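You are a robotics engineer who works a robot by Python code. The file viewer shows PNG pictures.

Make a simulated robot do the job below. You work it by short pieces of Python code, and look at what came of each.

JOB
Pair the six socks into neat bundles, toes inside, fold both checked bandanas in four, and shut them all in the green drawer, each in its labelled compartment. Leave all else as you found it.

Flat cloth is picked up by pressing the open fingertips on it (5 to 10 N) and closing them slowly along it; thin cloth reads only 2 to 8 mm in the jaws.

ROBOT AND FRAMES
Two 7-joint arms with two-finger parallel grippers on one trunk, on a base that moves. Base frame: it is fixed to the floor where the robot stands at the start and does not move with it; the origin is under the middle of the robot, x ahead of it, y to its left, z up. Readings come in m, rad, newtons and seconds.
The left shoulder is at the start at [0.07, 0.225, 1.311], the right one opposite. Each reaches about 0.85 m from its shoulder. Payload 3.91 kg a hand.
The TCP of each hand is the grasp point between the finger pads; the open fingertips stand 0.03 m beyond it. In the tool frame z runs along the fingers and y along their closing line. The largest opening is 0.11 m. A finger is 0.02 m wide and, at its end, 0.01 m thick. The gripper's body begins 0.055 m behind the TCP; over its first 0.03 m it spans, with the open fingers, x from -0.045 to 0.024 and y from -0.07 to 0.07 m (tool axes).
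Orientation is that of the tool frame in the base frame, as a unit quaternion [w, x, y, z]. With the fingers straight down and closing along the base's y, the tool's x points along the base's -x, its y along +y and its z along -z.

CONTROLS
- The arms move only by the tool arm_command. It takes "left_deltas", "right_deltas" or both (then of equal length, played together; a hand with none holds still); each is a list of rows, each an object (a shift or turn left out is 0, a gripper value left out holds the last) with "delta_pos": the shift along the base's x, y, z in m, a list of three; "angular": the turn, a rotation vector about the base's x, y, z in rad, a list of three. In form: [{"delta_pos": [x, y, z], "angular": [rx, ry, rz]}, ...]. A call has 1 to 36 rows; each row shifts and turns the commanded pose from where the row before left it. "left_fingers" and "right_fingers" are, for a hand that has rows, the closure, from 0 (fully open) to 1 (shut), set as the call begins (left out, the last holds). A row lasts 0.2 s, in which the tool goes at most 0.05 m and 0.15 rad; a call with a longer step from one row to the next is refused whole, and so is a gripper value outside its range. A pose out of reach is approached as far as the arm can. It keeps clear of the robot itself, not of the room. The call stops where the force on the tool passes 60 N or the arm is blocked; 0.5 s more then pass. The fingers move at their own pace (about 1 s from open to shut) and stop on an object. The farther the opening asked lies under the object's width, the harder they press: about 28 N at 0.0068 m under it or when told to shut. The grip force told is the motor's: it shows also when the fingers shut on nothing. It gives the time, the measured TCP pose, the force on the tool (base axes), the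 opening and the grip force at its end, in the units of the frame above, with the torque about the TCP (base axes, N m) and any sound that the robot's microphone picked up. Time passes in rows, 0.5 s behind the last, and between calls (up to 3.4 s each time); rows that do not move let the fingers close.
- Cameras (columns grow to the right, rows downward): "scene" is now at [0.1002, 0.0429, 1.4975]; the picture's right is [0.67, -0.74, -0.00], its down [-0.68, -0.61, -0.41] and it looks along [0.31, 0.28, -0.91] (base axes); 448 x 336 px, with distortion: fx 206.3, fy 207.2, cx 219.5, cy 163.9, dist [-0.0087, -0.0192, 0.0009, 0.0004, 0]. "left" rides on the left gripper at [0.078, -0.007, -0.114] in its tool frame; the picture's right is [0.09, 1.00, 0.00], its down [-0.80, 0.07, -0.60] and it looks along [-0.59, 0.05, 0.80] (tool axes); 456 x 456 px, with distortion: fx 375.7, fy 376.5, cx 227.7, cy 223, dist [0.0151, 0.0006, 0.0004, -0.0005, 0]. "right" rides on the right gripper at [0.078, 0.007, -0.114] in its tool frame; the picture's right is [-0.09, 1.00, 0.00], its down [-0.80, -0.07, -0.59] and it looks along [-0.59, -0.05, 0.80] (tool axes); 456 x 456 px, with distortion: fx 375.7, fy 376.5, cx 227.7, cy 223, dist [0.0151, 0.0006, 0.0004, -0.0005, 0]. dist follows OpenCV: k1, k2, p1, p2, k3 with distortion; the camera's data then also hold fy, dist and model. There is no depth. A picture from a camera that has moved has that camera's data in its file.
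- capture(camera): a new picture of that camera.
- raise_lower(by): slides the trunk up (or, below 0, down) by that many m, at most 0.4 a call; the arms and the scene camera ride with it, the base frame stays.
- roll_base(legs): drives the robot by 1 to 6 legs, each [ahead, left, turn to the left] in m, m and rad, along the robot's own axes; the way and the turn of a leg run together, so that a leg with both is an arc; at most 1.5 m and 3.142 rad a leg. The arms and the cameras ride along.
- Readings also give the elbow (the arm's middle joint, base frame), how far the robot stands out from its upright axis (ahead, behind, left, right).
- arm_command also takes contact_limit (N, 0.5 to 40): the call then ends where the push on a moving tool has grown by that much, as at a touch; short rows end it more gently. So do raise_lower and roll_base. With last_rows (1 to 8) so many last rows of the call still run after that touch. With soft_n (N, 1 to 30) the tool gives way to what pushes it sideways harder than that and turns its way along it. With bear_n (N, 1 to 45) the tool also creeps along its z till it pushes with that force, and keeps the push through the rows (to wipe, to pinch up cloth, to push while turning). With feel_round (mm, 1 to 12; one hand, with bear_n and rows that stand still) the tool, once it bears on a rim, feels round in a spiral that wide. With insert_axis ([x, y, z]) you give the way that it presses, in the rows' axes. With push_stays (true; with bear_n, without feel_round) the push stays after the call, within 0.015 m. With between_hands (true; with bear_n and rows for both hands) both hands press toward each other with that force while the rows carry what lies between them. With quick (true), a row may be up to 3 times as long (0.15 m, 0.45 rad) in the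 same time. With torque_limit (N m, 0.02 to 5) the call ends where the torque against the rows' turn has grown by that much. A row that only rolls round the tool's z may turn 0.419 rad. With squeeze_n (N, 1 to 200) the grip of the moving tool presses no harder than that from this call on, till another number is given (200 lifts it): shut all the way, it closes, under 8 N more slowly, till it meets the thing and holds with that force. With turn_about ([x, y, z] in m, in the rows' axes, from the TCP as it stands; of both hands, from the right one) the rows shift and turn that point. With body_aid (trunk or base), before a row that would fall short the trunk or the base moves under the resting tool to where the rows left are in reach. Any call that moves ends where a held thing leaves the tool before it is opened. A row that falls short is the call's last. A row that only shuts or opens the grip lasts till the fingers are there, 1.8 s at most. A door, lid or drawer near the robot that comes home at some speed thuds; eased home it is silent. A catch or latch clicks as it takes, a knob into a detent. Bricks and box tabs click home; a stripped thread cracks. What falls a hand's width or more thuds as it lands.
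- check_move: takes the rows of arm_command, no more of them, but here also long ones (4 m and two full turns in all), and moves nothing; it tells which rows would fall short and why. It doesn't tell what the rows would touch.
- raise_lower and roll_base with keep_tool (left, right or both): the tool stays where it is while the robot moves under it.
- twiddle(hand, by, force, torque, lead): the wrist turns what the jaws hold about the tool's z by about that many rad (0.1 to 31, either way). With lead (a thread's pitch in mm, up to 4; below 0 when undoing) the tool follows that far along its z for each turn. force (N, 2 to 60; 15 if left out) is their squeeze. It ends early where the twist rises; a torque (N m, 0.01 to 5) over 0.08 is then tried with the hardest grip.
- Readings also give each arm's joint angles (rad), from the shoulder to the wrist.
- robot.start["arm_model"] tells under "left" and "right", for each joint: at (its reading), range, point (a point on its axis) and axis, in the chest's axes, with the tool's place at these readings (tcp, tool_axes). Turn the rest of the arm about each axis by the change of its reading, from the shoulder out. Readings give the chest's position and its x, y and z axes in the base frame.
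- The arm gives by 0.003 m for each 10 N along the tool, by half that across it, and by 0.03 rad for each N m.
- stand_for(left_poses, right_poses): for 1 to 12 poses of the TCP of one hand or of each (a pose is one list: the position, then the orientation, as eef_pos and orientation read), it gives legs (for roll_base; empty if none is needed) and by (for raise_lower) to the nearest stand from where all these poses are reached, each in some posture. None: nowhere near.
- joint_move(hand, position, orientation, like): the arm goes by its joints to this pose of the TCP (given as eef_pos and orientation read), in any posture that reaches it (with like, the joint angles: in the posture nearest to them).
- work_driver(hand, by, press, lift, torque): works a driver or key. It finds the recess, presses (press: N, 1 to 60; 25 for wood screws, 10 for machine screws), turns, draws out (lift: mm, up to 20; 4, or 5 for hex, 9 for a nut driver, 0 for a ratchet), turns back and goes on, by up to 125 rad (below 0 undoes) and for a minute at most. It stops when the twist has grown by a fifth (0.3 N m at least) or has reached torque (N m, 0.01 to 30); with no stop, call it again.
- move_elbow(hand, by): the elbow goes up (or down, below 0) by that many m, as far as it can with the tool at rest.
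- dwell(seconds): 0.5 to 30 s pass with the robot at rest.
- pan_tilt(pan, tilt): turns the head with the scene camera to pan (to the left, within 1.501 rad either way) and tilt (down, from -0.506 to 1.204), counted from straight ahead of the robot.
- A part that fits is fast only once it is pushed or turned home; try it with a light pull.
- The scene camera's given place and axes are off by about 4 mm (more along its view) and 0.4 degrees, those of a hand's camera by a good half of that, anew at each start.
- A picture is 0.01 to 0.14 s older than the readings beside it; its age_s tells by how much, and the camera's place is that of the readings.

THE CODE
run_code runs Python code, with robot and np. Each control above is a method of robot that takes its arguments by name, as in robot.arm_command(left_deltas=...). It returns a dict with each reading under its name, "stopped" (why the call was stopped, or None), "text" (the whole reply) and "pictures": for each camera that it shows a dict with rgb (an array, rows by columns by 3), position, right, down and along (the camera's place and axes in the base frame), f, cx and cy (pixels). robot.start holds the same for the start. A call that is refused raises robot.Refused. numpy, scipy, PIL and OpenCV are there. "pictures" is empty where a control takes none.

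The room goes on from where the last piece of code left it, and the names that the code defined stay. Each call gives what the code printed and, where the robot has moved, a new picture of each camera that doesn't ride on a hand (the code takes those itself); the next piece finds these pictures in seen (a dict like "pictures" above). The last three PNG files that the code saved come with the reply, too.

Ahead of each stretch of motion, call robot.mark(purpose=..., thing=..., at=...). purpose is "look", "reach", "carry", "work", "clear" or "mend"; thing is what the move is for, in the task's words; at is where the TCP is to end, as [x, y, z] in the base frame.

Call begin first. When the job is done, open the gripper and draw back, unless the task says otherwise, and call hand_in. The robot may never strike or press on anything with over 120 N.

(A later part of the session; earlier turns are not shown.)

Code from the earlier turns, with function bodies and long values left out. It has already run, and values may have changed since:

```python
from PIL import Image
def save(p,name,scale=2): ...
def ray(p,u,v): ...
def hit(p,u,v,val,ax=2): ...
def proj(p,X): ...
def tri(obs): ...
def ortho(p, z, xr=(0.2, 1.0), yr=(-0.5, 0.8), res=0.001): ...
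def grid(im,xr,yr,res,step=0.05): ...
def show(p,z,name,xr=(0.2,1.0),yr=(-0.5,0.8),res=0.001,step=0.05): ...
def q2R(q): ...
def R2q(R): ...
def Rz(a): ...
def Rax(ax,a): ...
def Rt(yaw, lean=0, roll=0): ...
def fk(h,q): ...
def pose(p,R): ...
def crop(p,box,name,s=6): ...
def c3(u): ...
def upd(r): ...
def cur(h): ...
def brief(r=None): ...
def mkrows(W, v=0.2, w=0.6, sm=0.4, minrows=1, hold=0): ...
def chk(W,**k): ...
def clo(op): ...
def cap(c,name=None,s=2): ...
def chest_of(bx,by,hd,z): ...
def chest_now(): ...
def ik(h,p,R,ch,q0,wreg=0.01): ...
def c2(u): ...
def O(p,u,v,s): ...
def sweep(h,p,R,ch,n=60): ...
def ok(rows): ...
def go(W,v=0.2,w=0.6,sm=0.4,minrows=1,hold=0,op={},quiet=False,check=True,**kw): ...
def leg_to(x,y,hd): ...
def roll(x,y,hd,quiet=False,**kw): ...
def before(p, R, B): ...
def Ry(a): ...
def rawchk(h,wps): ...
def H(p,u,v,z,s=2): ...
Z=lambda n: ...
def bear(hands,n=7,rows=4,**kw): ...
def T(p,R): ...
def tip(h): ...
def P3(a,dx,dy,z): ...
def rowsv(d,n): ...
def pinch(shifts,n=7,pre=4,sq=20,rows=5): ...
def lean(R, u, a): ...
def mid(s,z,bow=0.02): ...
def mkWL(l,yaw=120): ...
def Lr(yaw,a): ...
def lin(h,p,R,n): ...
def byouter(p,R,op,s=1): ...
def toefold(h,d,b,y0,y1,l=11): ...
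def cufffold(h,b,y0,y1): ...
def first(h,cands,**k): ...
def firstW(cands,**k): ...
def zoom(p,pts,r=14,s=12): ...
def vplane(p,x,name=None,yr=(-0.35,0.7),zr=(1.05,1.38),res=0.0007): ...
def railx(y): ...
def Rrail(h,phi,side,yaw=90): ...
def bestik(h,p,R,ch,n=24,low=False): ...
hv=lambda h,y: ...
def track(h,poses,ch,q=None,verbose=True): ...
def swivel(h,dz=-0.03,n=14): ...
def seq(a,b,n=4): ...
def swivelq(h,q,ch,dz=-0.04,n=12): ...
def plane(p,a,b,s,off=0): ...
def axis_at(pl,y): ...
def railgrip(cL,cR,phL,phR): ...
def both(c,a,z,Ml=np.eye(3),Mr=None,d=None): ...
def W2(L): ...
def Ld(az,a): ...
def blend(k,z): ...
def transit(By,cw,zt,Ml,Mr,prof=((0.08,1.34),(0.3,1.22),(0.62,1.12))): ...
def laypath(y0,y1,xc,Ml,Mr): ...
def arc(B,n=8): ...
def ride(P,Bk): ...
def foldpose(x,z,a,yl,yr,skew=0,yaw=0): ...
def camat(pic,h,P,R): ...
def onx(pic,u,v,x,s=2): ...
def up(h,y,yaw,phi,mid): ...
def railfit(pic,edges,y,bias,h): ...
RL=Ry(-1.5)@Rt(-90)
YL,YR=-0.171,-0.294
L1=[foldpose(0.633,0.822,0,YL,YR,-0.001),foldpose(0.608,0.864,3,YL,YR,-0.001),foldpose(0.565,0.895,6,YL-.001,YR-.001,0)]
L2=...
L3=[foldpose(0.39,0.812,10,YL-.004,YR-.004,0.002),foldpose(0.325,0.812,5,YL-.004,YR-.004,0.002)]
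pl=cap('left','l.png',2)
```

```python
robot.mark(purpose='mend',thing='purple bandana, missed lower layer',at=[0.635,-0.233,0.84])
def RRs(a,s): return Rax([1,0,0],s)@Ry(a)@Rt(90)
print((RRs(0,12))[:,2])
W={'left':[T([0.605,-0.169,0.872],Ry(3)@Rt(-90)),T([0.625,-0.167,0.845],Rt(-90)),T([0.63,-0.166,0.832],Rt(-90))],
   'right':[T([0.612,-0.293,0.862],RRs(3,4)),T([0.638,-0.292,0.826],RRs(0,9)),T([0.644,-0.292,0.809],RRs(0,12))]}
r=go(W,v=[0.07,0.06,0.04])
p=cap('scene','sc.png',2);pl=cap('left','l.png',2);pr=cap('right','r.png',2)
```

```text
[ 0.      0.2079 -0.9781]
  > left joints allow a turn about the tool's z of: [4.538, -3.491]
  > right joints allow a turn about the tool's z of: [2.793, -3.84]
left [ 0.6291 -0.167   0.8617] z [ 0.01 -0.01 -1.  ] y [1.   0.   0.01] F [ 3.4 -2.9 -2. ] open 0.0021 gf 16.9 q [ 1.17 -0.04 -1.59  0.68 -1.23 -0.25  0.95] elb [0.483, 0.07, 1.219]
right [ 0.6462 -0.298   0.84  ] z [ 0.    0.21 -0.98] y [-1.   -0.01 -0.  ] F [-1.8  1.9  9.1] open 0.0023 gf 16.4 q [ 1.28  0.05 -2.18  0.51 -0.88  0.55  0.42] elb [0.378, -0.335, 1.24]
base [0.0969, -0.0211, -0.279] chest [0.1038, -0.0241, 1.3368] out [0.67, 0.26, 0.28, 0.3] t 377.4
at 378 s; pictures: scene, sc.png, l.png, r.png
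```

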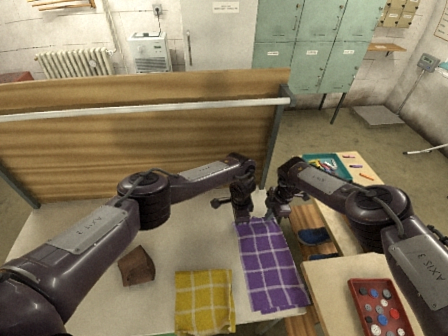

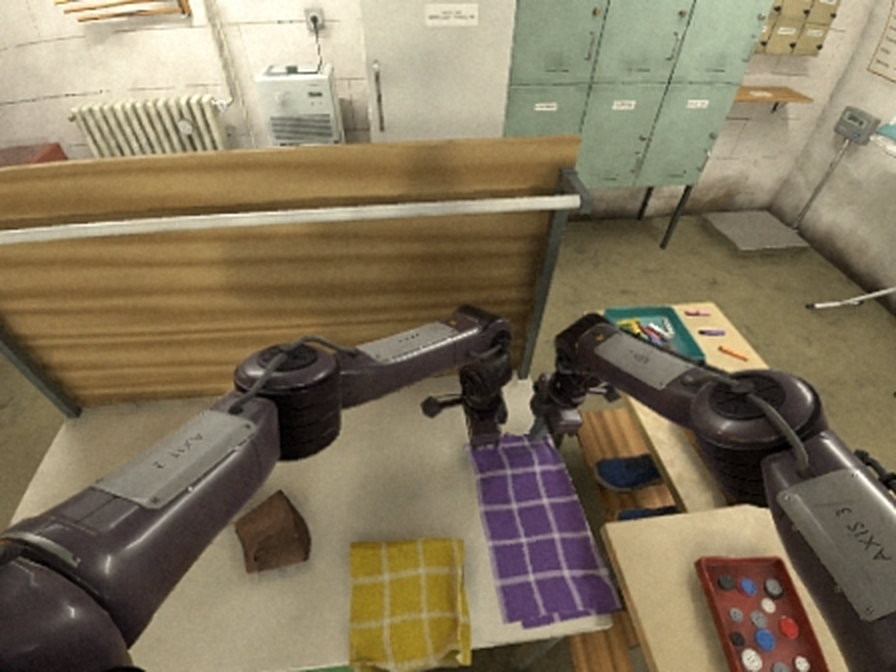

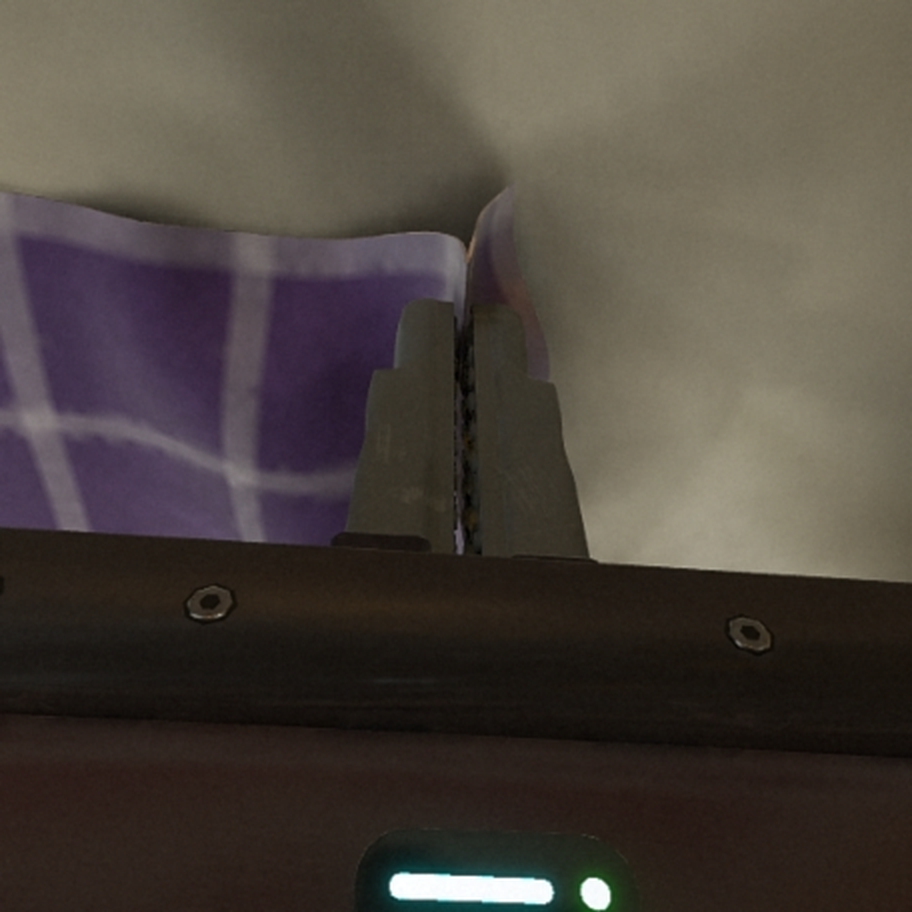

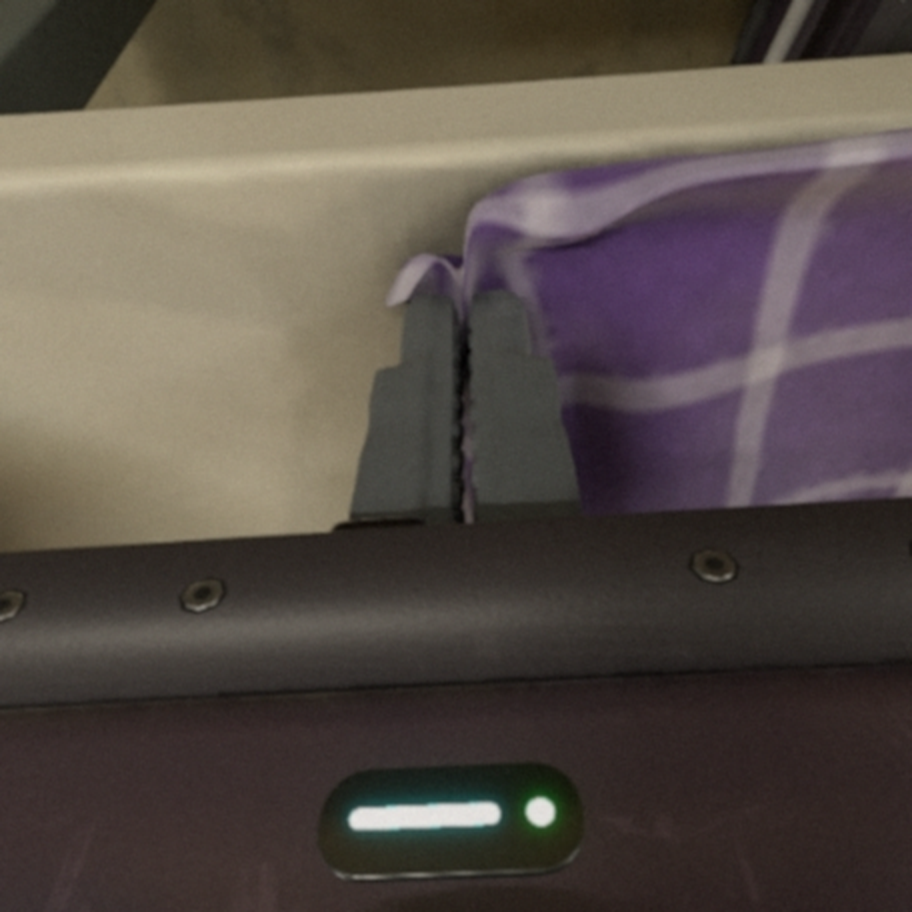

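```python
crop(p,(222,195,312,260),'c.png',10)
show(p,0.803,'top.png',xr=(0.28,0.75),yr=(-0.4,-0.05),res=0.0005,step=0.02)
for n in('c.png','top.png'):
    im=np.array(Image.open(n)).astype(float);Image.fromarray(np.clip((im-15)*1.5,0,255).astype(np.uint8)).save(n)
```

```text
at 378 s; pictures: c.png, top.png
```

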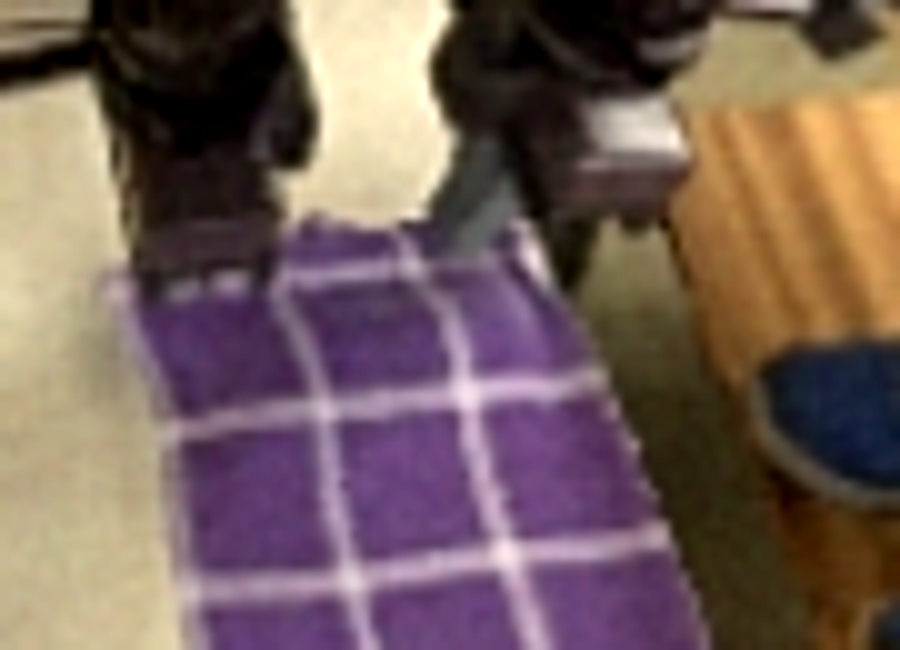

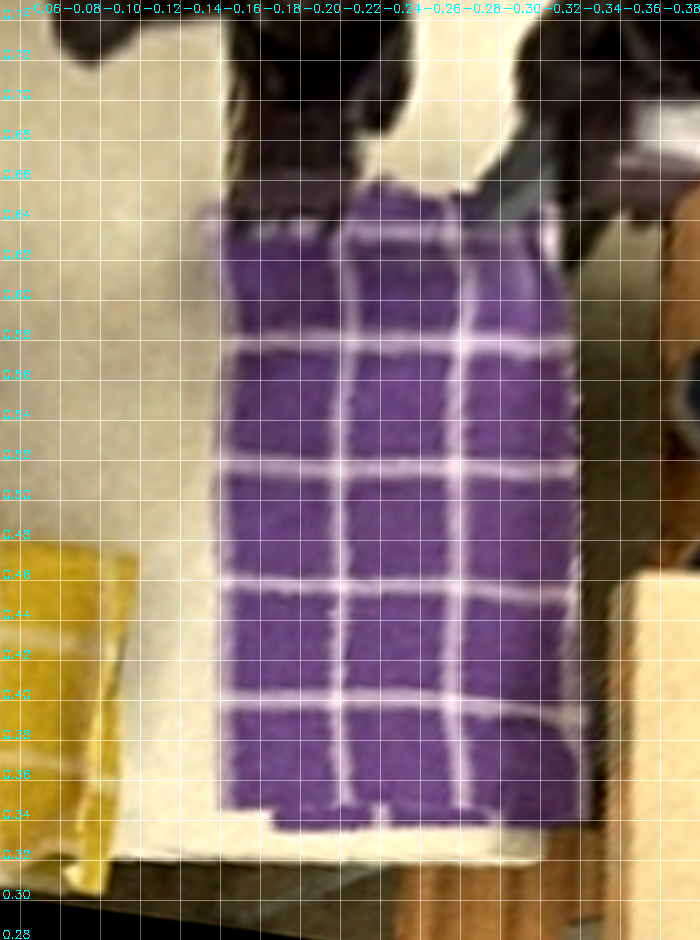

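```python
robot.mark(purpose='work',thing='purple bandana, second fold',at=[0.41,-0.235,0.85])
def fp2(xl,xr,z,a,yl,yr,s=0,zr=None): return T([xl,yl,z],Ry(a)@Rt(-90)),T([xr,yr,z if zr is None else zr],RRs(a,s))
L=[fp2(0.628,0.638,0.84,0,-0.168,-0.292,9,0.83),fp2(0.605,0.61,0.87,3,-0.17,-0.293,5),fp2(0.565,0.565,0.897,6,-0.171,-0.294,3),fp2(0.51,0.505,0.907,9,-0.172,-0.295,2),
   fp2(0.468,0.457,0.888,12,-0.173,-0.296,2),fp2(0.438,0.424,0.852,14,-0.174,-0.297,2),fp2(0.424,0.408,0.824,14,-0.175,-0.298,2)]
r=go(W2(L),v=[0.05,0.09,0.1,0.1,0.1,0.09,0.06])
p=cap('scene','sc.png',2);pl=cap('left','l.png',2);pr=cap('right','r.png',2)
```

```text
> left joints allow a turn about the tool's z of: [1.92, -1.396]
  > right joints allow a turn about the tool's z of: [2.618, -2.793]
left [ 0.4168 -0.1746  0.8536] z [ 0.24  0.   -0.97] y [0.97 0.   0.24] F [ 0.9 -0.8 -1.8] open 0.0021 gf 17.4 q [ 1.28 -0.11 -2.07  1.52 -1.18 -0.49  1.95] elb [0.484, 0.048, 1.243]
right [ 0.3989 -0.2999  0.8514] z [ 0.24  0.04 -0.97] y [-0.97  0.01 -0.24] F [-0.7  0.1  1.8] open 0.0021 gf 15.6 q [ 1.34  0.89 -2.18  1.99 -0.62 -0.56  0.6 ] elb [0.228, -0.525, 1.279]
base [0.0969, -0.0211, -0.279] chest [0.1023, -0.0253, 1.3357] out [0.42, 0.26, 0.28, 0.53] t 382.9
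at 383 s; pictures: scene, sc.png, l.png, r.png
```

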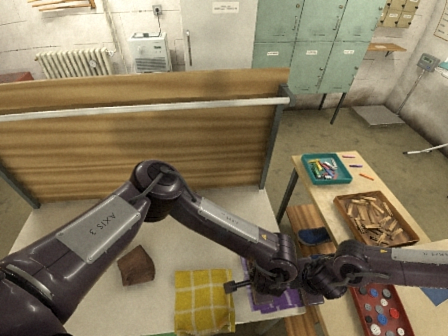

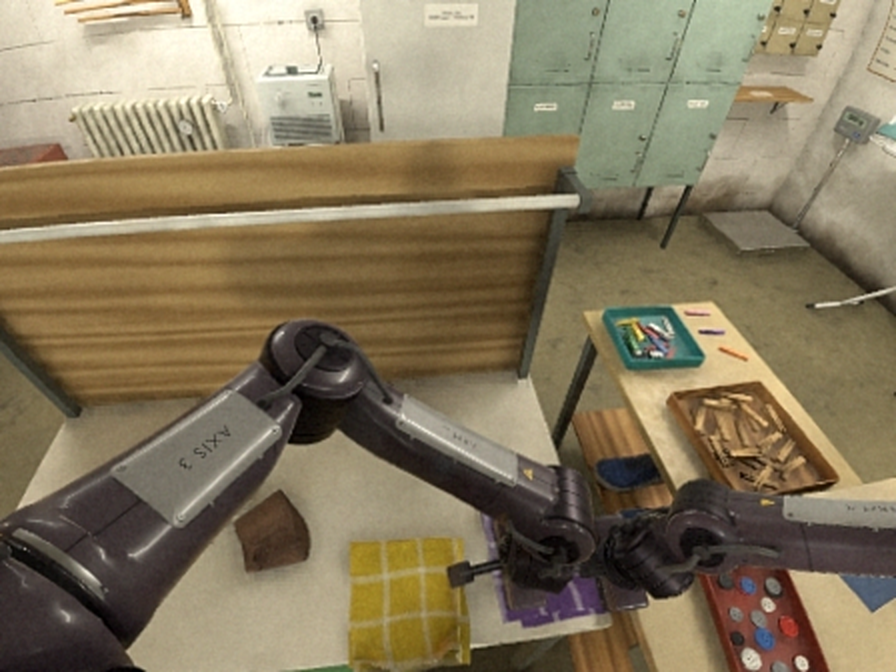

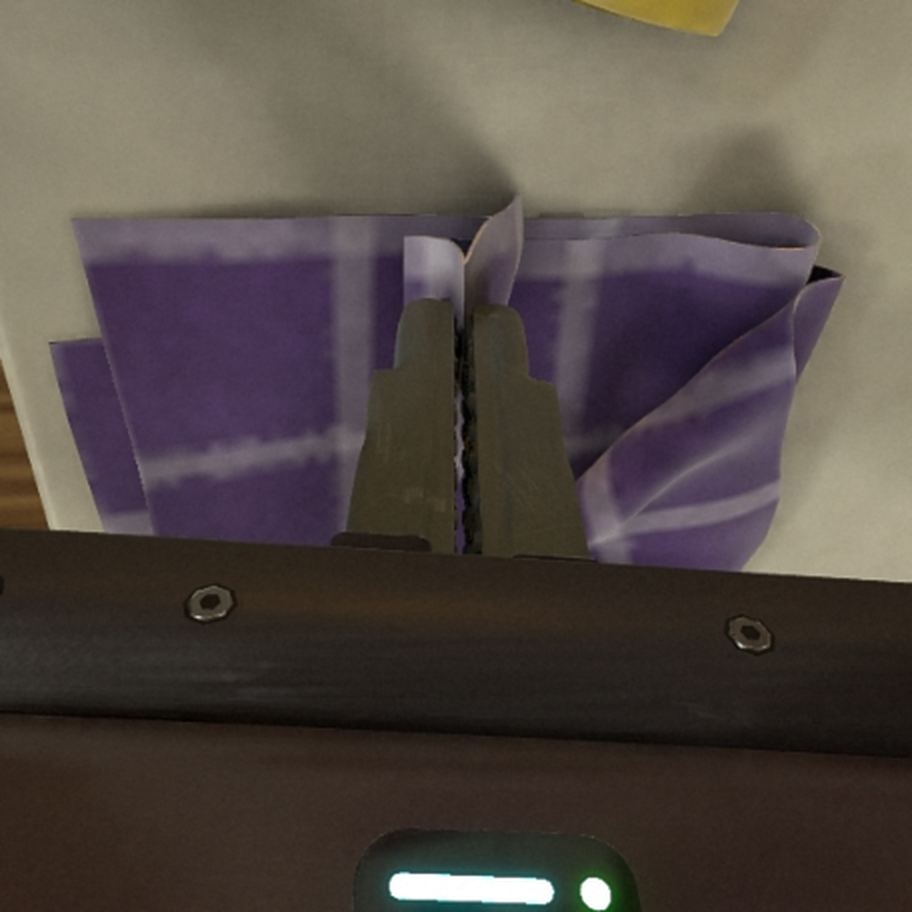

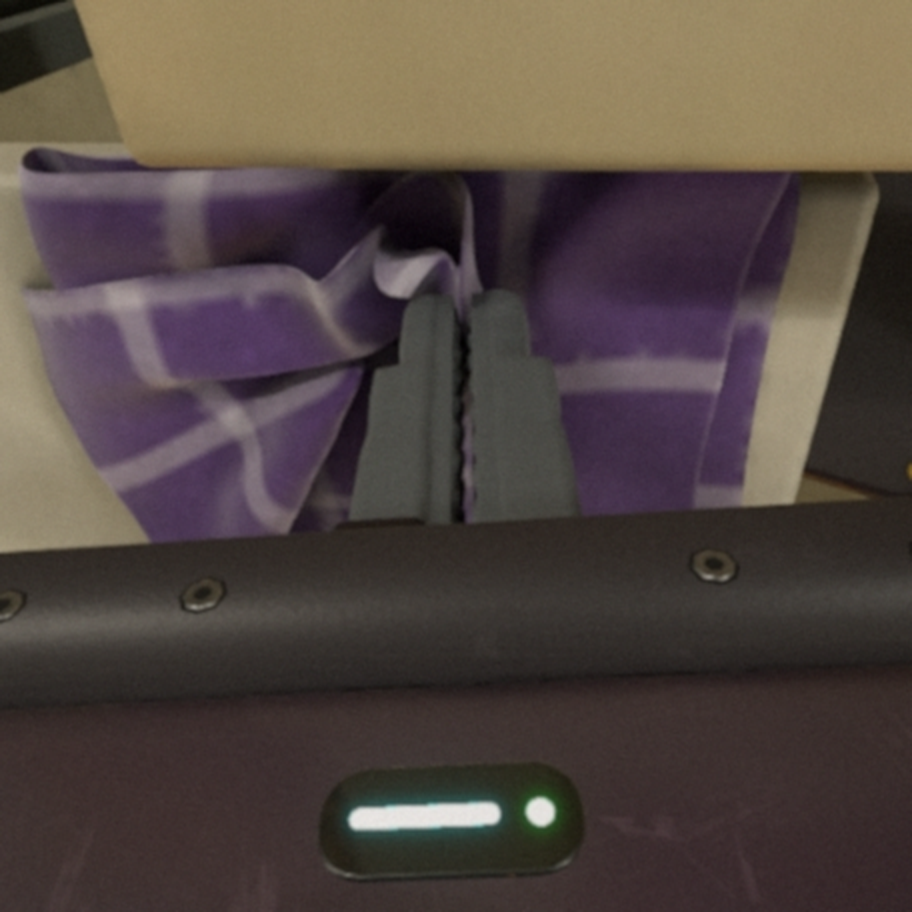

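```python
show(pl,0.806,'tl.png',xr=(0.31,0.55),yr=(-0.36,-0.12),res=0.0003,step=0.02)
show(pr,0.81,'tr.png',xr=(0.31,0.55),yr=(-0.36,-0.12),res=0.0003,step=0.02)
for n in('tl.png','tr.png'):
    im=np.array(Image.open(n)).astype(float);Image.fromarray(np.clip((im-10)*1.5,0,255).astype(np.uint8)).save(n)
```

```text
at 383 s; pictures: tl.png, tr.png
```

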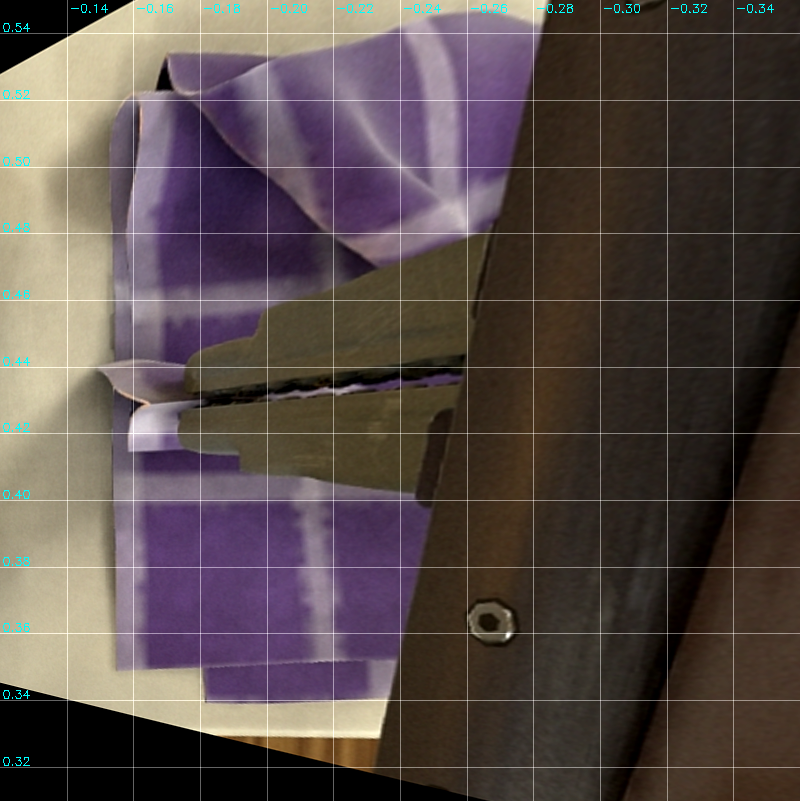

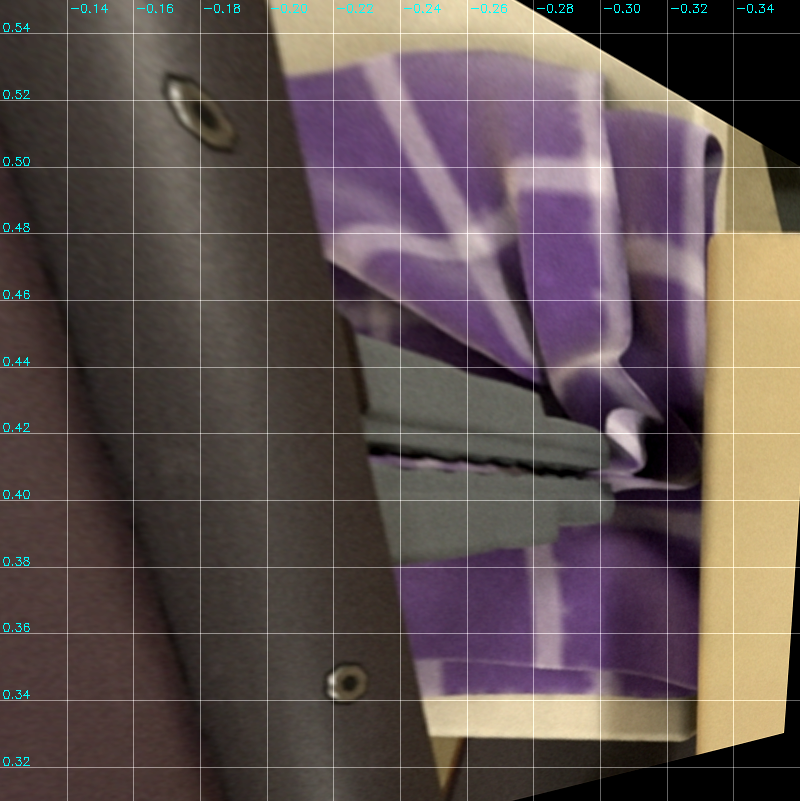

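```python
crop(pl,(260,95,440,295),'c1.png',5);crop(pr,(0,65,250,280),'c2.png',4)
for n in('c1.png','c2.png'):
    im=np.array(Image.open(n)).astype(float);Image.fromarray(np.clip((im-10)*1.7,0,255).astype(np.uint8)).save(n)
```

```text
at 383 s; pictures: c1.png, c2.png
```

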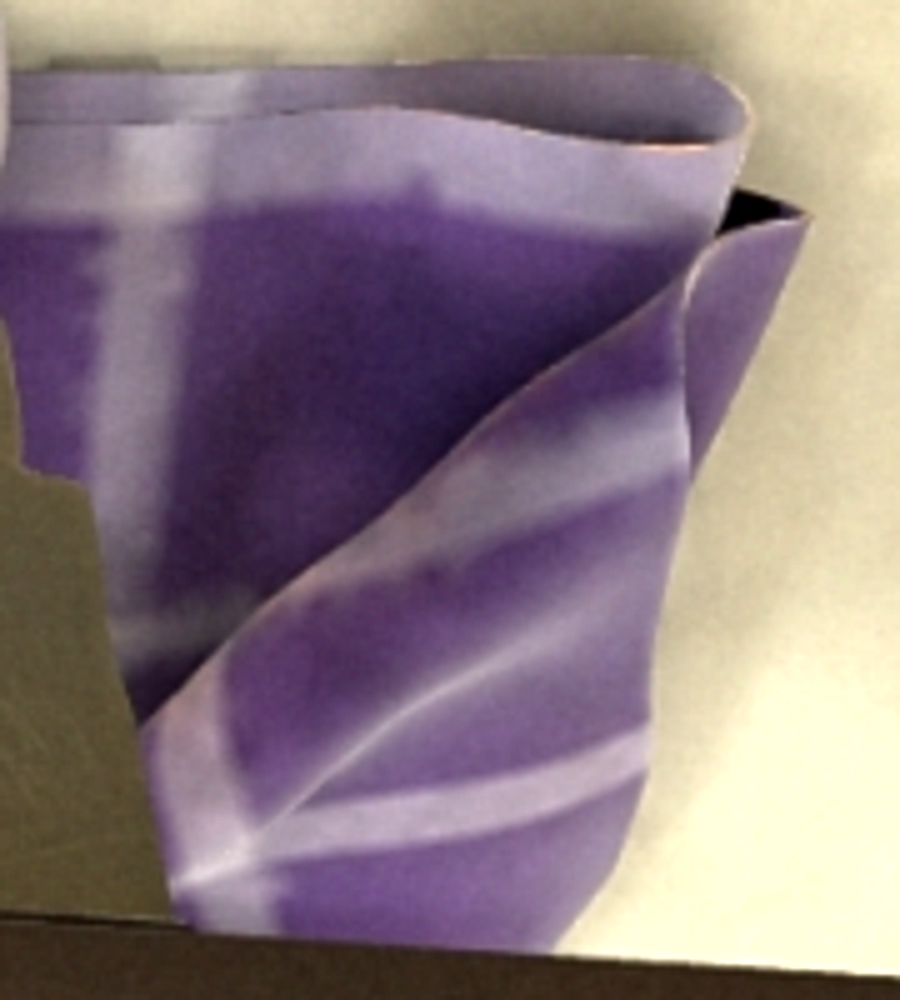

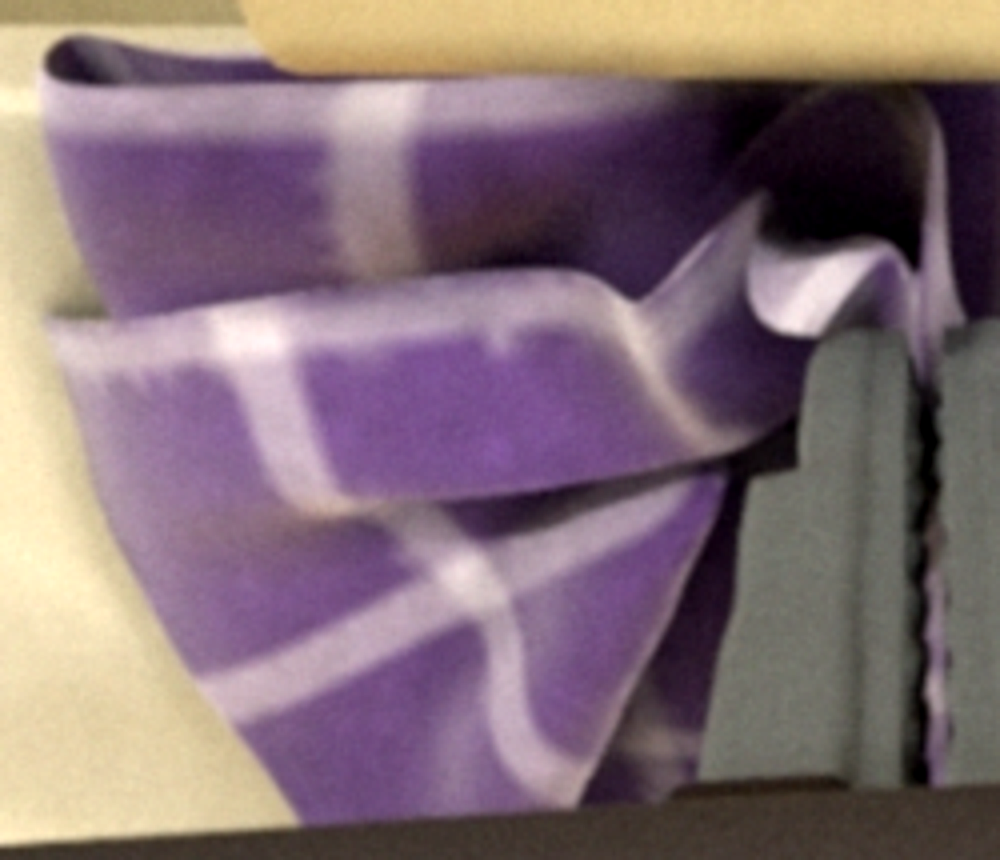

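```python
robot.mark(purpose='work',thing='purple bandana, lay the hem flat',at=[0.34,-0.235,0.85])
r=go(W2([fp2(0.422,0.398,0.813,10,-0.176,-0.298,2,0.819)]),v=0.04,quiet=True)
L=[fp2(0.421,0.397,0.812,9,-0.176,-0.298,2,0.818),fp2(0.40,0.378,0.810,5,-0.176,-0.298,2,0.817),fp2(0.345,0.33,0.810,3,-0.176,-0.298,2,0.817),fp2(0.328,0.315,0.83,3,-0.176,-0.298,2,0.836)]
r=go(W2(L),v=[0.003,0.03,0.045,0.06],op={'left':0.018,'right':0.018})
p=cap('scene','sc.png',2);pl=cap('left','l.png',2);pr=cap('right','r.png',2)
```

```text
> left joints allow a turn about the tool's z of: [1.92, -1.047]
  > right joints allow a turn about the tool's z of: [2.443, -2.793]
left [ 0.3265 -0.1753  0.8597] z [ 0.05  0.   -1.  ] y [1.   0.   0.05] F [ 2.  -0.7 -1.7] open 0.0182 gf 0.1 q [ 1.21 -0.14 -2.    1.6  -1.23 -0.42  2.05] elb [0.472, 0.042, 1.223]
right [ 0.3134 -0.2993  0.8658] z [ 0.05  0.03 -1.  ] y [-1.   -0.   -0.05] F [ 0.1  0.7 -0.3] open 0.0182 gf 0.1 q [ 1.31  1.   -2.14  2.14 -0.85 -0.54  0.69] elb [0.197, -0.538, 1.28]
base [0.0969, -0.0211, -0.279] chest [0.1018, -0.0253, 1.3357] out [0.42, 0.26, 0.28, 0.55] t 388.6
at 389 s; pictures: scene, sc.png, l.png, r.png
```

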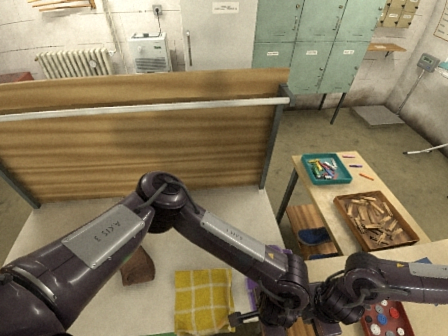

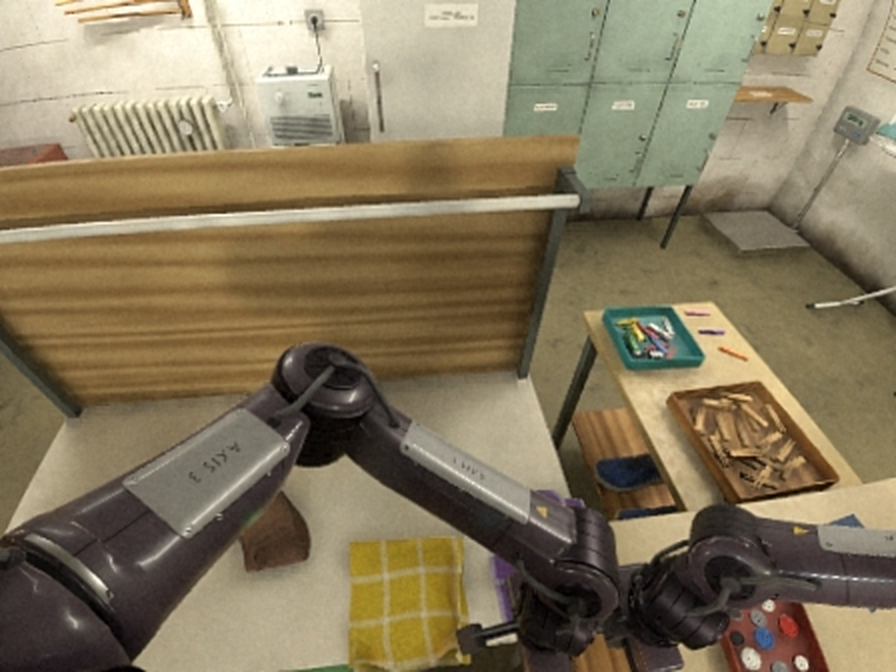

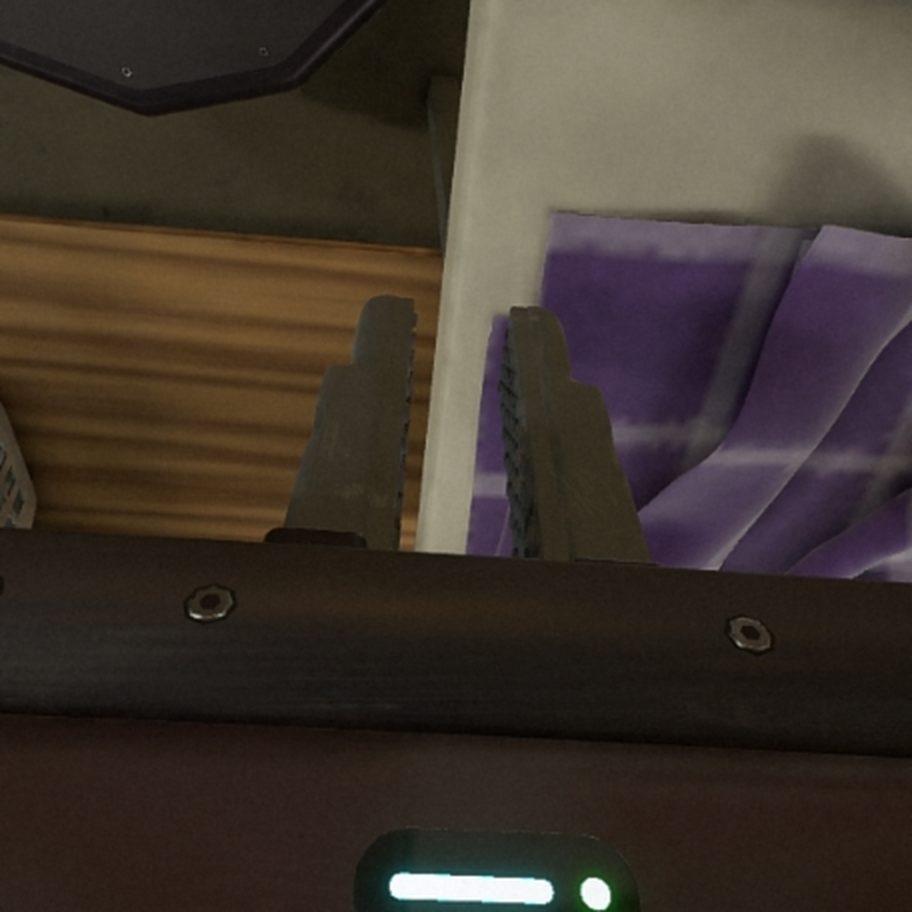

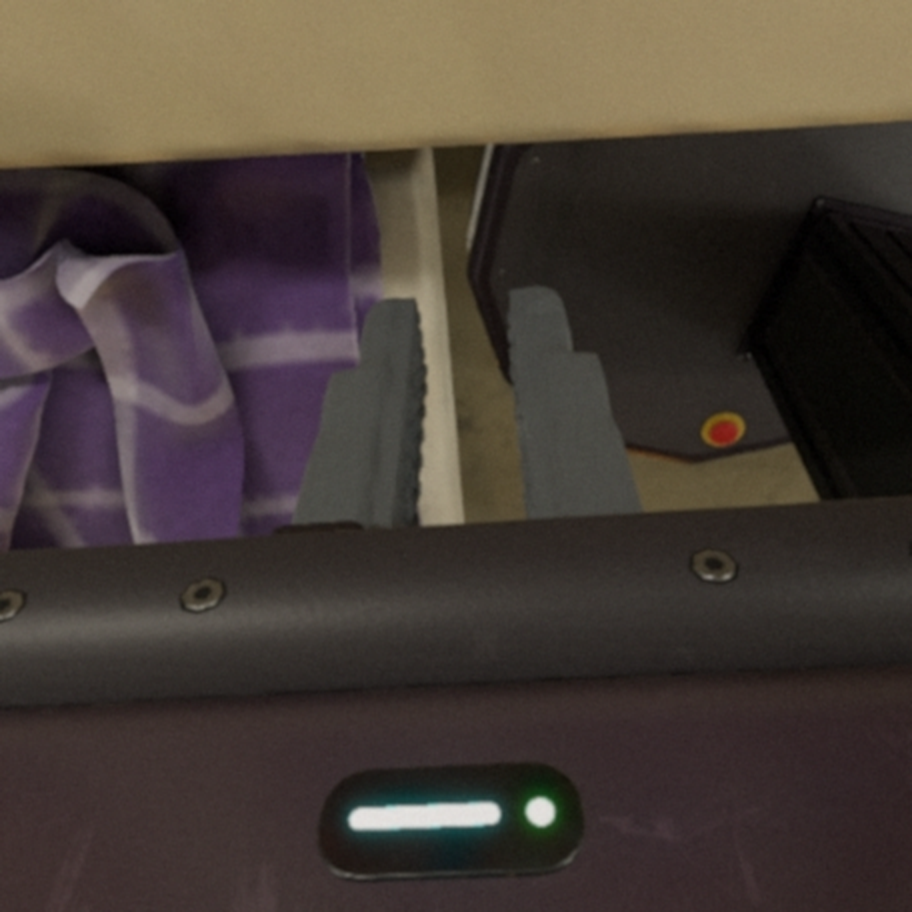

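```python
robot.mark(purpose='mend',thing='purple bandana, turned-back hem',at=[0.43,-0.235,0.90])
L=[fp2(0.345,0.335,0.862,2,-0.174,-0.298,2,0.868),fp2(0.40,0.40,0.872,0,-0.168,-0.296,2,0.878),fp2(0.425,0.44,0.866,-3,-0.165,-0.294,2,0.878)]
r=go(W2(L),v=0.12,op={'left':0.09,'right':0.07})
p=cap('scene');pl=cap('left','l.png',2);pr=cap('right','r.png',2)
for n in('l.png','r.png'):
    im=np.array(Image.open(n)).astype(float);Image.fromarray(np.clip((im-10)*1.5,0,255).astype(np.uint8)).save(n)
```

```text
> left joints allow a turn about the tool's z of: [3.84, -1.396]
  > right joints allow a turn about the tool's z of: [2.269, -2.967]
left [ 0.4263 -0.1657  0.8958] z [-0.05 -0.   -1.  ] y [ 1.   -0.   -0.05] F [ 1.   1.5 -2.7] open 0.0894 gf 0.1 q [ 1.34  0.06 -1.91  1.57 -1.21 -0.19  1.78] elb [0.507, 0.096, 1.26]
right [ 0.4418 -0.2954  0.9084] z [-0.06  0.04 -1.  ] y [-1.   -0.    0.06] F [-2.3 -1.   0.7] open 0.0702 gf 0.1 q [ 1.45  0.7  -1.97  1.8  -1.13 -0.14  0.8 ] elb [0.283, -0.496, 1.299]
base [0.0969, -0.0211, -0.279] chest [0.1033, -0.0249, 1.3365] out [0.49, 0.26, 0.29, 0.48] t 390.8
at 391 s; pictures: scene, l.png, r.png
```

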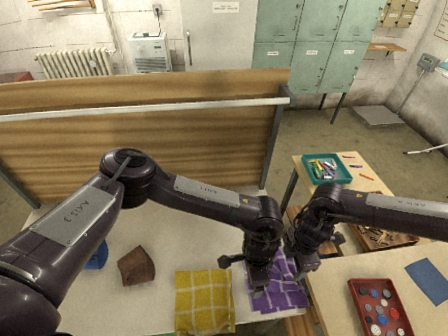

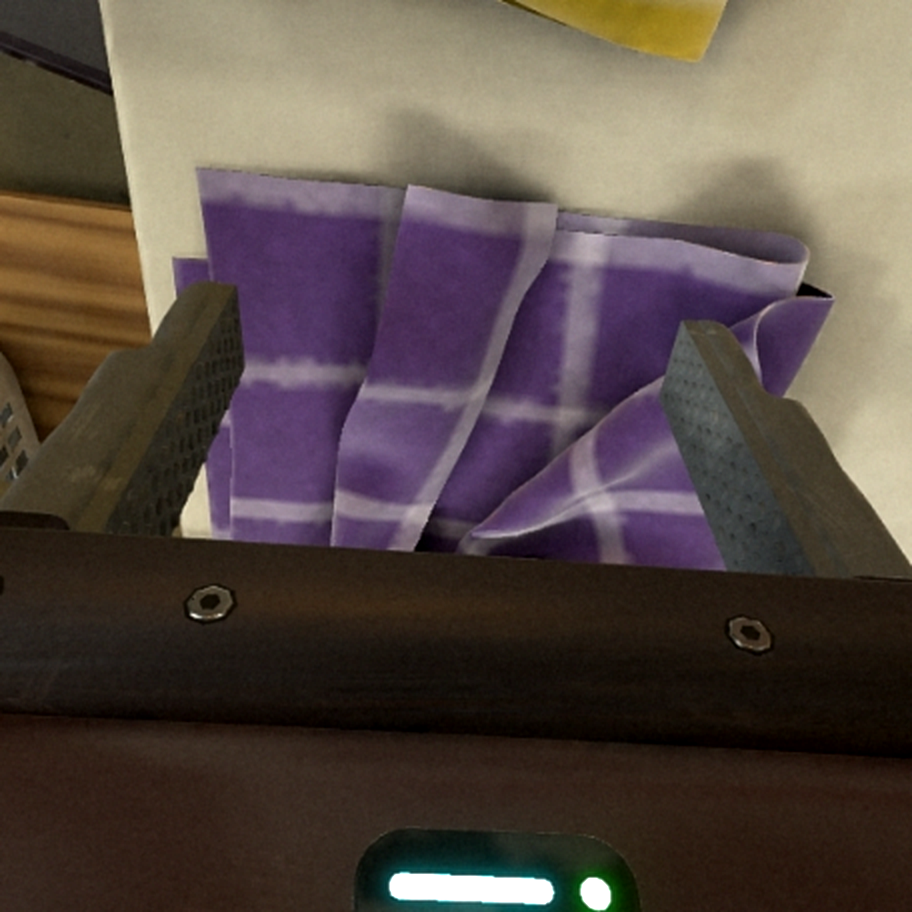

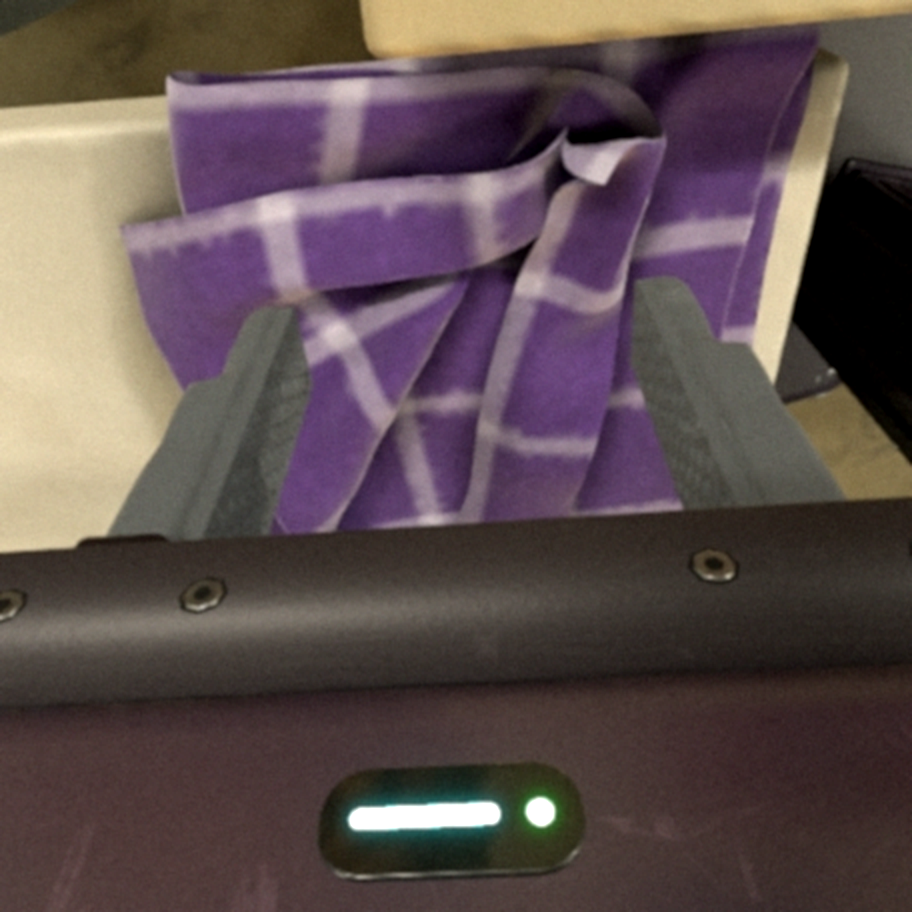

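```python
def T2(*obs): 
    X,e=tri([(q,u/2-.25,v/2-.25) for q,(u,v) in obs]);return X.round(4),np.round(e,4)
pr0=camat(pr,'right',[0.3989,-0.2999,0.8514],RRs(14,2))
pl0=camat(pl,'left',[0.3265,-0.1753,0.8597],Ry(3)@Rt(-90))
print('C',T2((pr,(122,228)),(pr0,(24,292))))
print('cross2',T2((pr,(278,205)),(pr0,(124,295))))
print('nose',T2((pr,(168,80)),(pr0,(23,165))))
print('hem stripe1',T2((pl,(478,400)),(pr,(488,435))))
print('hem stripe2',T2((pl,(420,515)),(pr,(532,285))))
print('outer x',T2((pl,(600,500)),(pr,(335,335))))
print('crease L',T2((pl,(409,185)),(pl0,(823,226))))
for z in(0.803,0.81,0.82):print(z,H(pl,557,204,z).round(4),H(pr,122,228,z).round(4),H(pr,605,183,z).round(4))
show(pr,0.81,'tr.png',xr=(0.31,0.57),yr=(-0.36,-0.12),res=0.0003,step=0.02)
show(pl,0.808,'tl.png',xr=(0.31,0.57),yr=(-0.36,-0.12),res=0.0003,step=0.02)
for n in('tl.png','tr.png'):
    im=np.array(Image.open(n)).astype(float);Image.fromarray(np.clip((im-10)*1.5,0,255).astype(np.uint8)).save(n)
```

```text
C (array([ 0.531 , -0.2992,  0.8066]), array([0.0007, 0.0007]))
cross2 (array([ 0.4818, -0.3091,  0.8266]), array([0.0003, 0.0003]))
nose (array([ 0.5025, -0.337 ,  0.8172]), array([0.0014, 0.0014]))
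hem stripe1 (array([ 0.4323, -0.2153,  0.8112]), array([0.0008, 0.0008]))
hem stripe2 (array([ 0.416 , -0.2691,  0.8075]), array([0.0017, 0.0017]))
outer x (array([ 0.4796, -0.2567,  0.8036]), array([0.0013, 0.0013]))
crease L (array([ 0.4084, -0.1504,  0.8138]), array([0.0001, 0.0001]))
0.803 [ 0.4483 -0.1547  0.803 ] [ 0.5327 -0.2986  0.803 ] [ 0.3916 -0.2967  0.803 ]
0.81 [ 0.4475 -0.1524  0.81  ] [ 0.5297 -0.3011  0.81  ] [ 0.3932 -0.2993  0.81  ]
0.82 [ 0.4464 -0.1491  0.82  ] [ 0.5255 -0.3047  0.82  ] [ 0.3955 -0.303   0.82  ]
at 391 s; pictures: tl.png, tr.png
```

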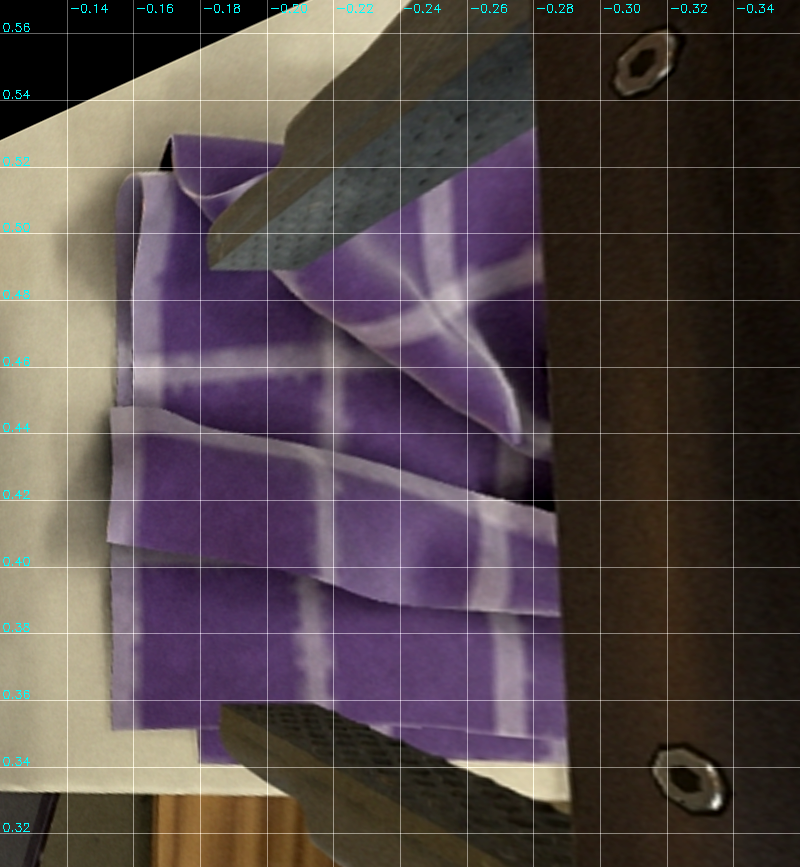

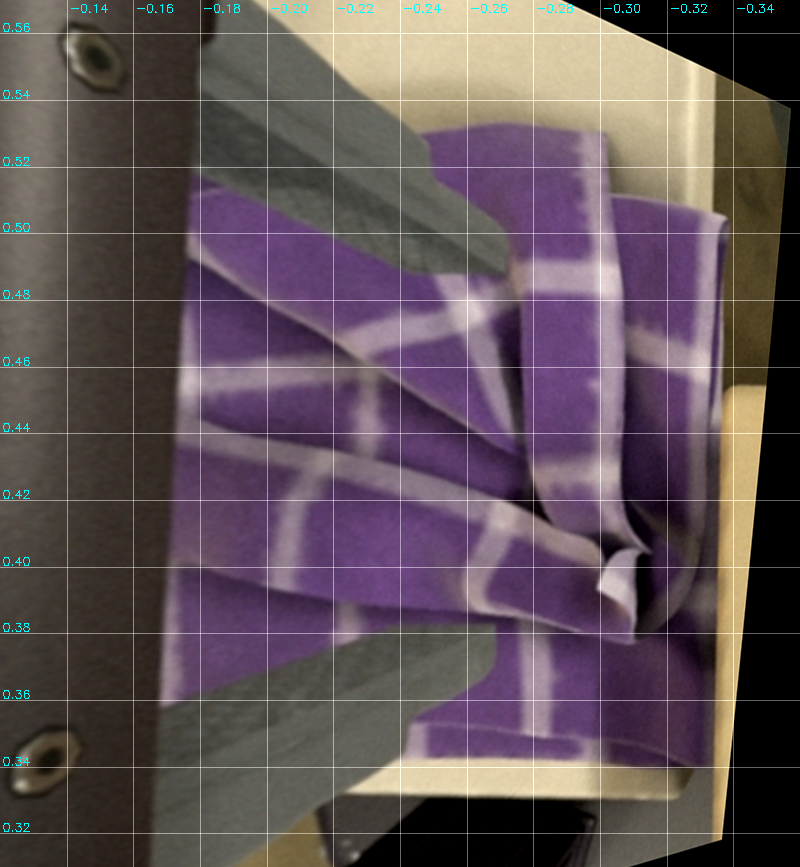

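```python
RS=Rt(-14)
cS=np.array([0.449,-0.208])
Wa={'left':[T([0.44,-0.18,0.855],Rt(-45)),T([*cS,0.825],RS),T([*cS,0.8075],RS)],
    'right':[T([0.54,-0.31,0.885],Rt(140)),T([0.575,-0.30,0.875],Rt(180)),T([0.575,-0.30,0.875],Rt(180))]}
Wb={'left':[T([0.44,-0.207,0.806],RS),T([0.39,-0.205,0.8065],Rt(-10)),T([0.335,-0.205,0.808],Rt(-5)),T([0.32,-0.20,0.83],Rt(-5))],'right':[(None,None)]*4}
r=chk({h:Wa[h]+Wb[h] for h in Wa},v=0.1)
```

```text
24 rows: left hand would fall short: row 22, 23, 24 (row 22: joint 5, 7 at its end (1 is at the shoulder); short by 0.015 m and 0.017 rad; another posture of the arm reaches the last pose; with body_aid the robot looks for a place from which the rows are in reach)
at 391 s; pictures: scene
```

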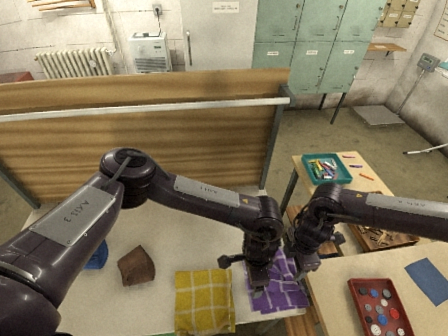

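```python
for yw,ln in((-14,0),(-20,0),(-14,8),(-14,-8),(-20,8)):
    Wb={'left':[T([0.44,-0.207,0.806],RS),T([0.39,-0.205,0.8065],Ry(ln/2)@Rt((yw-14)/2)),T([0.335,-0.205,0.808],Ry(ln)@Rt(yw)),T([0.322,-0.20,0.83],Ry(ln)@Rt(yw-6))],'right':[(None,None)]*4}
    print(yw,ln);r=chk({h:Wa[h]+Wb[h] for h in Wa},v=0.1)
```

```text
-14 0
23 rows: every row is in reach
-20 0
23 rows: every row is in reach
-14 8
24 rows: left hand would fall short: row 22, 23 (row 22: joint 5, 7 at its end (1 is at the shoulder); short by 0.008 m and 0.017 rad; another posture of the arm reaches the last pose; with body_aid the robot looks for a place from which the rows are in reach)
-14 -8
23 rows: every row is in reach
-20 8
24 rows: left hand would fall short: row 23 (row 23: joint 5, 7 at its end (1 is at the shoulder); short by 0.005 m and 0.017 rad; another posture of the arm reaches the last pose; with body_aid the robot looks for a place from which the rows are in reach)
at 391 s; pictures: scene
```

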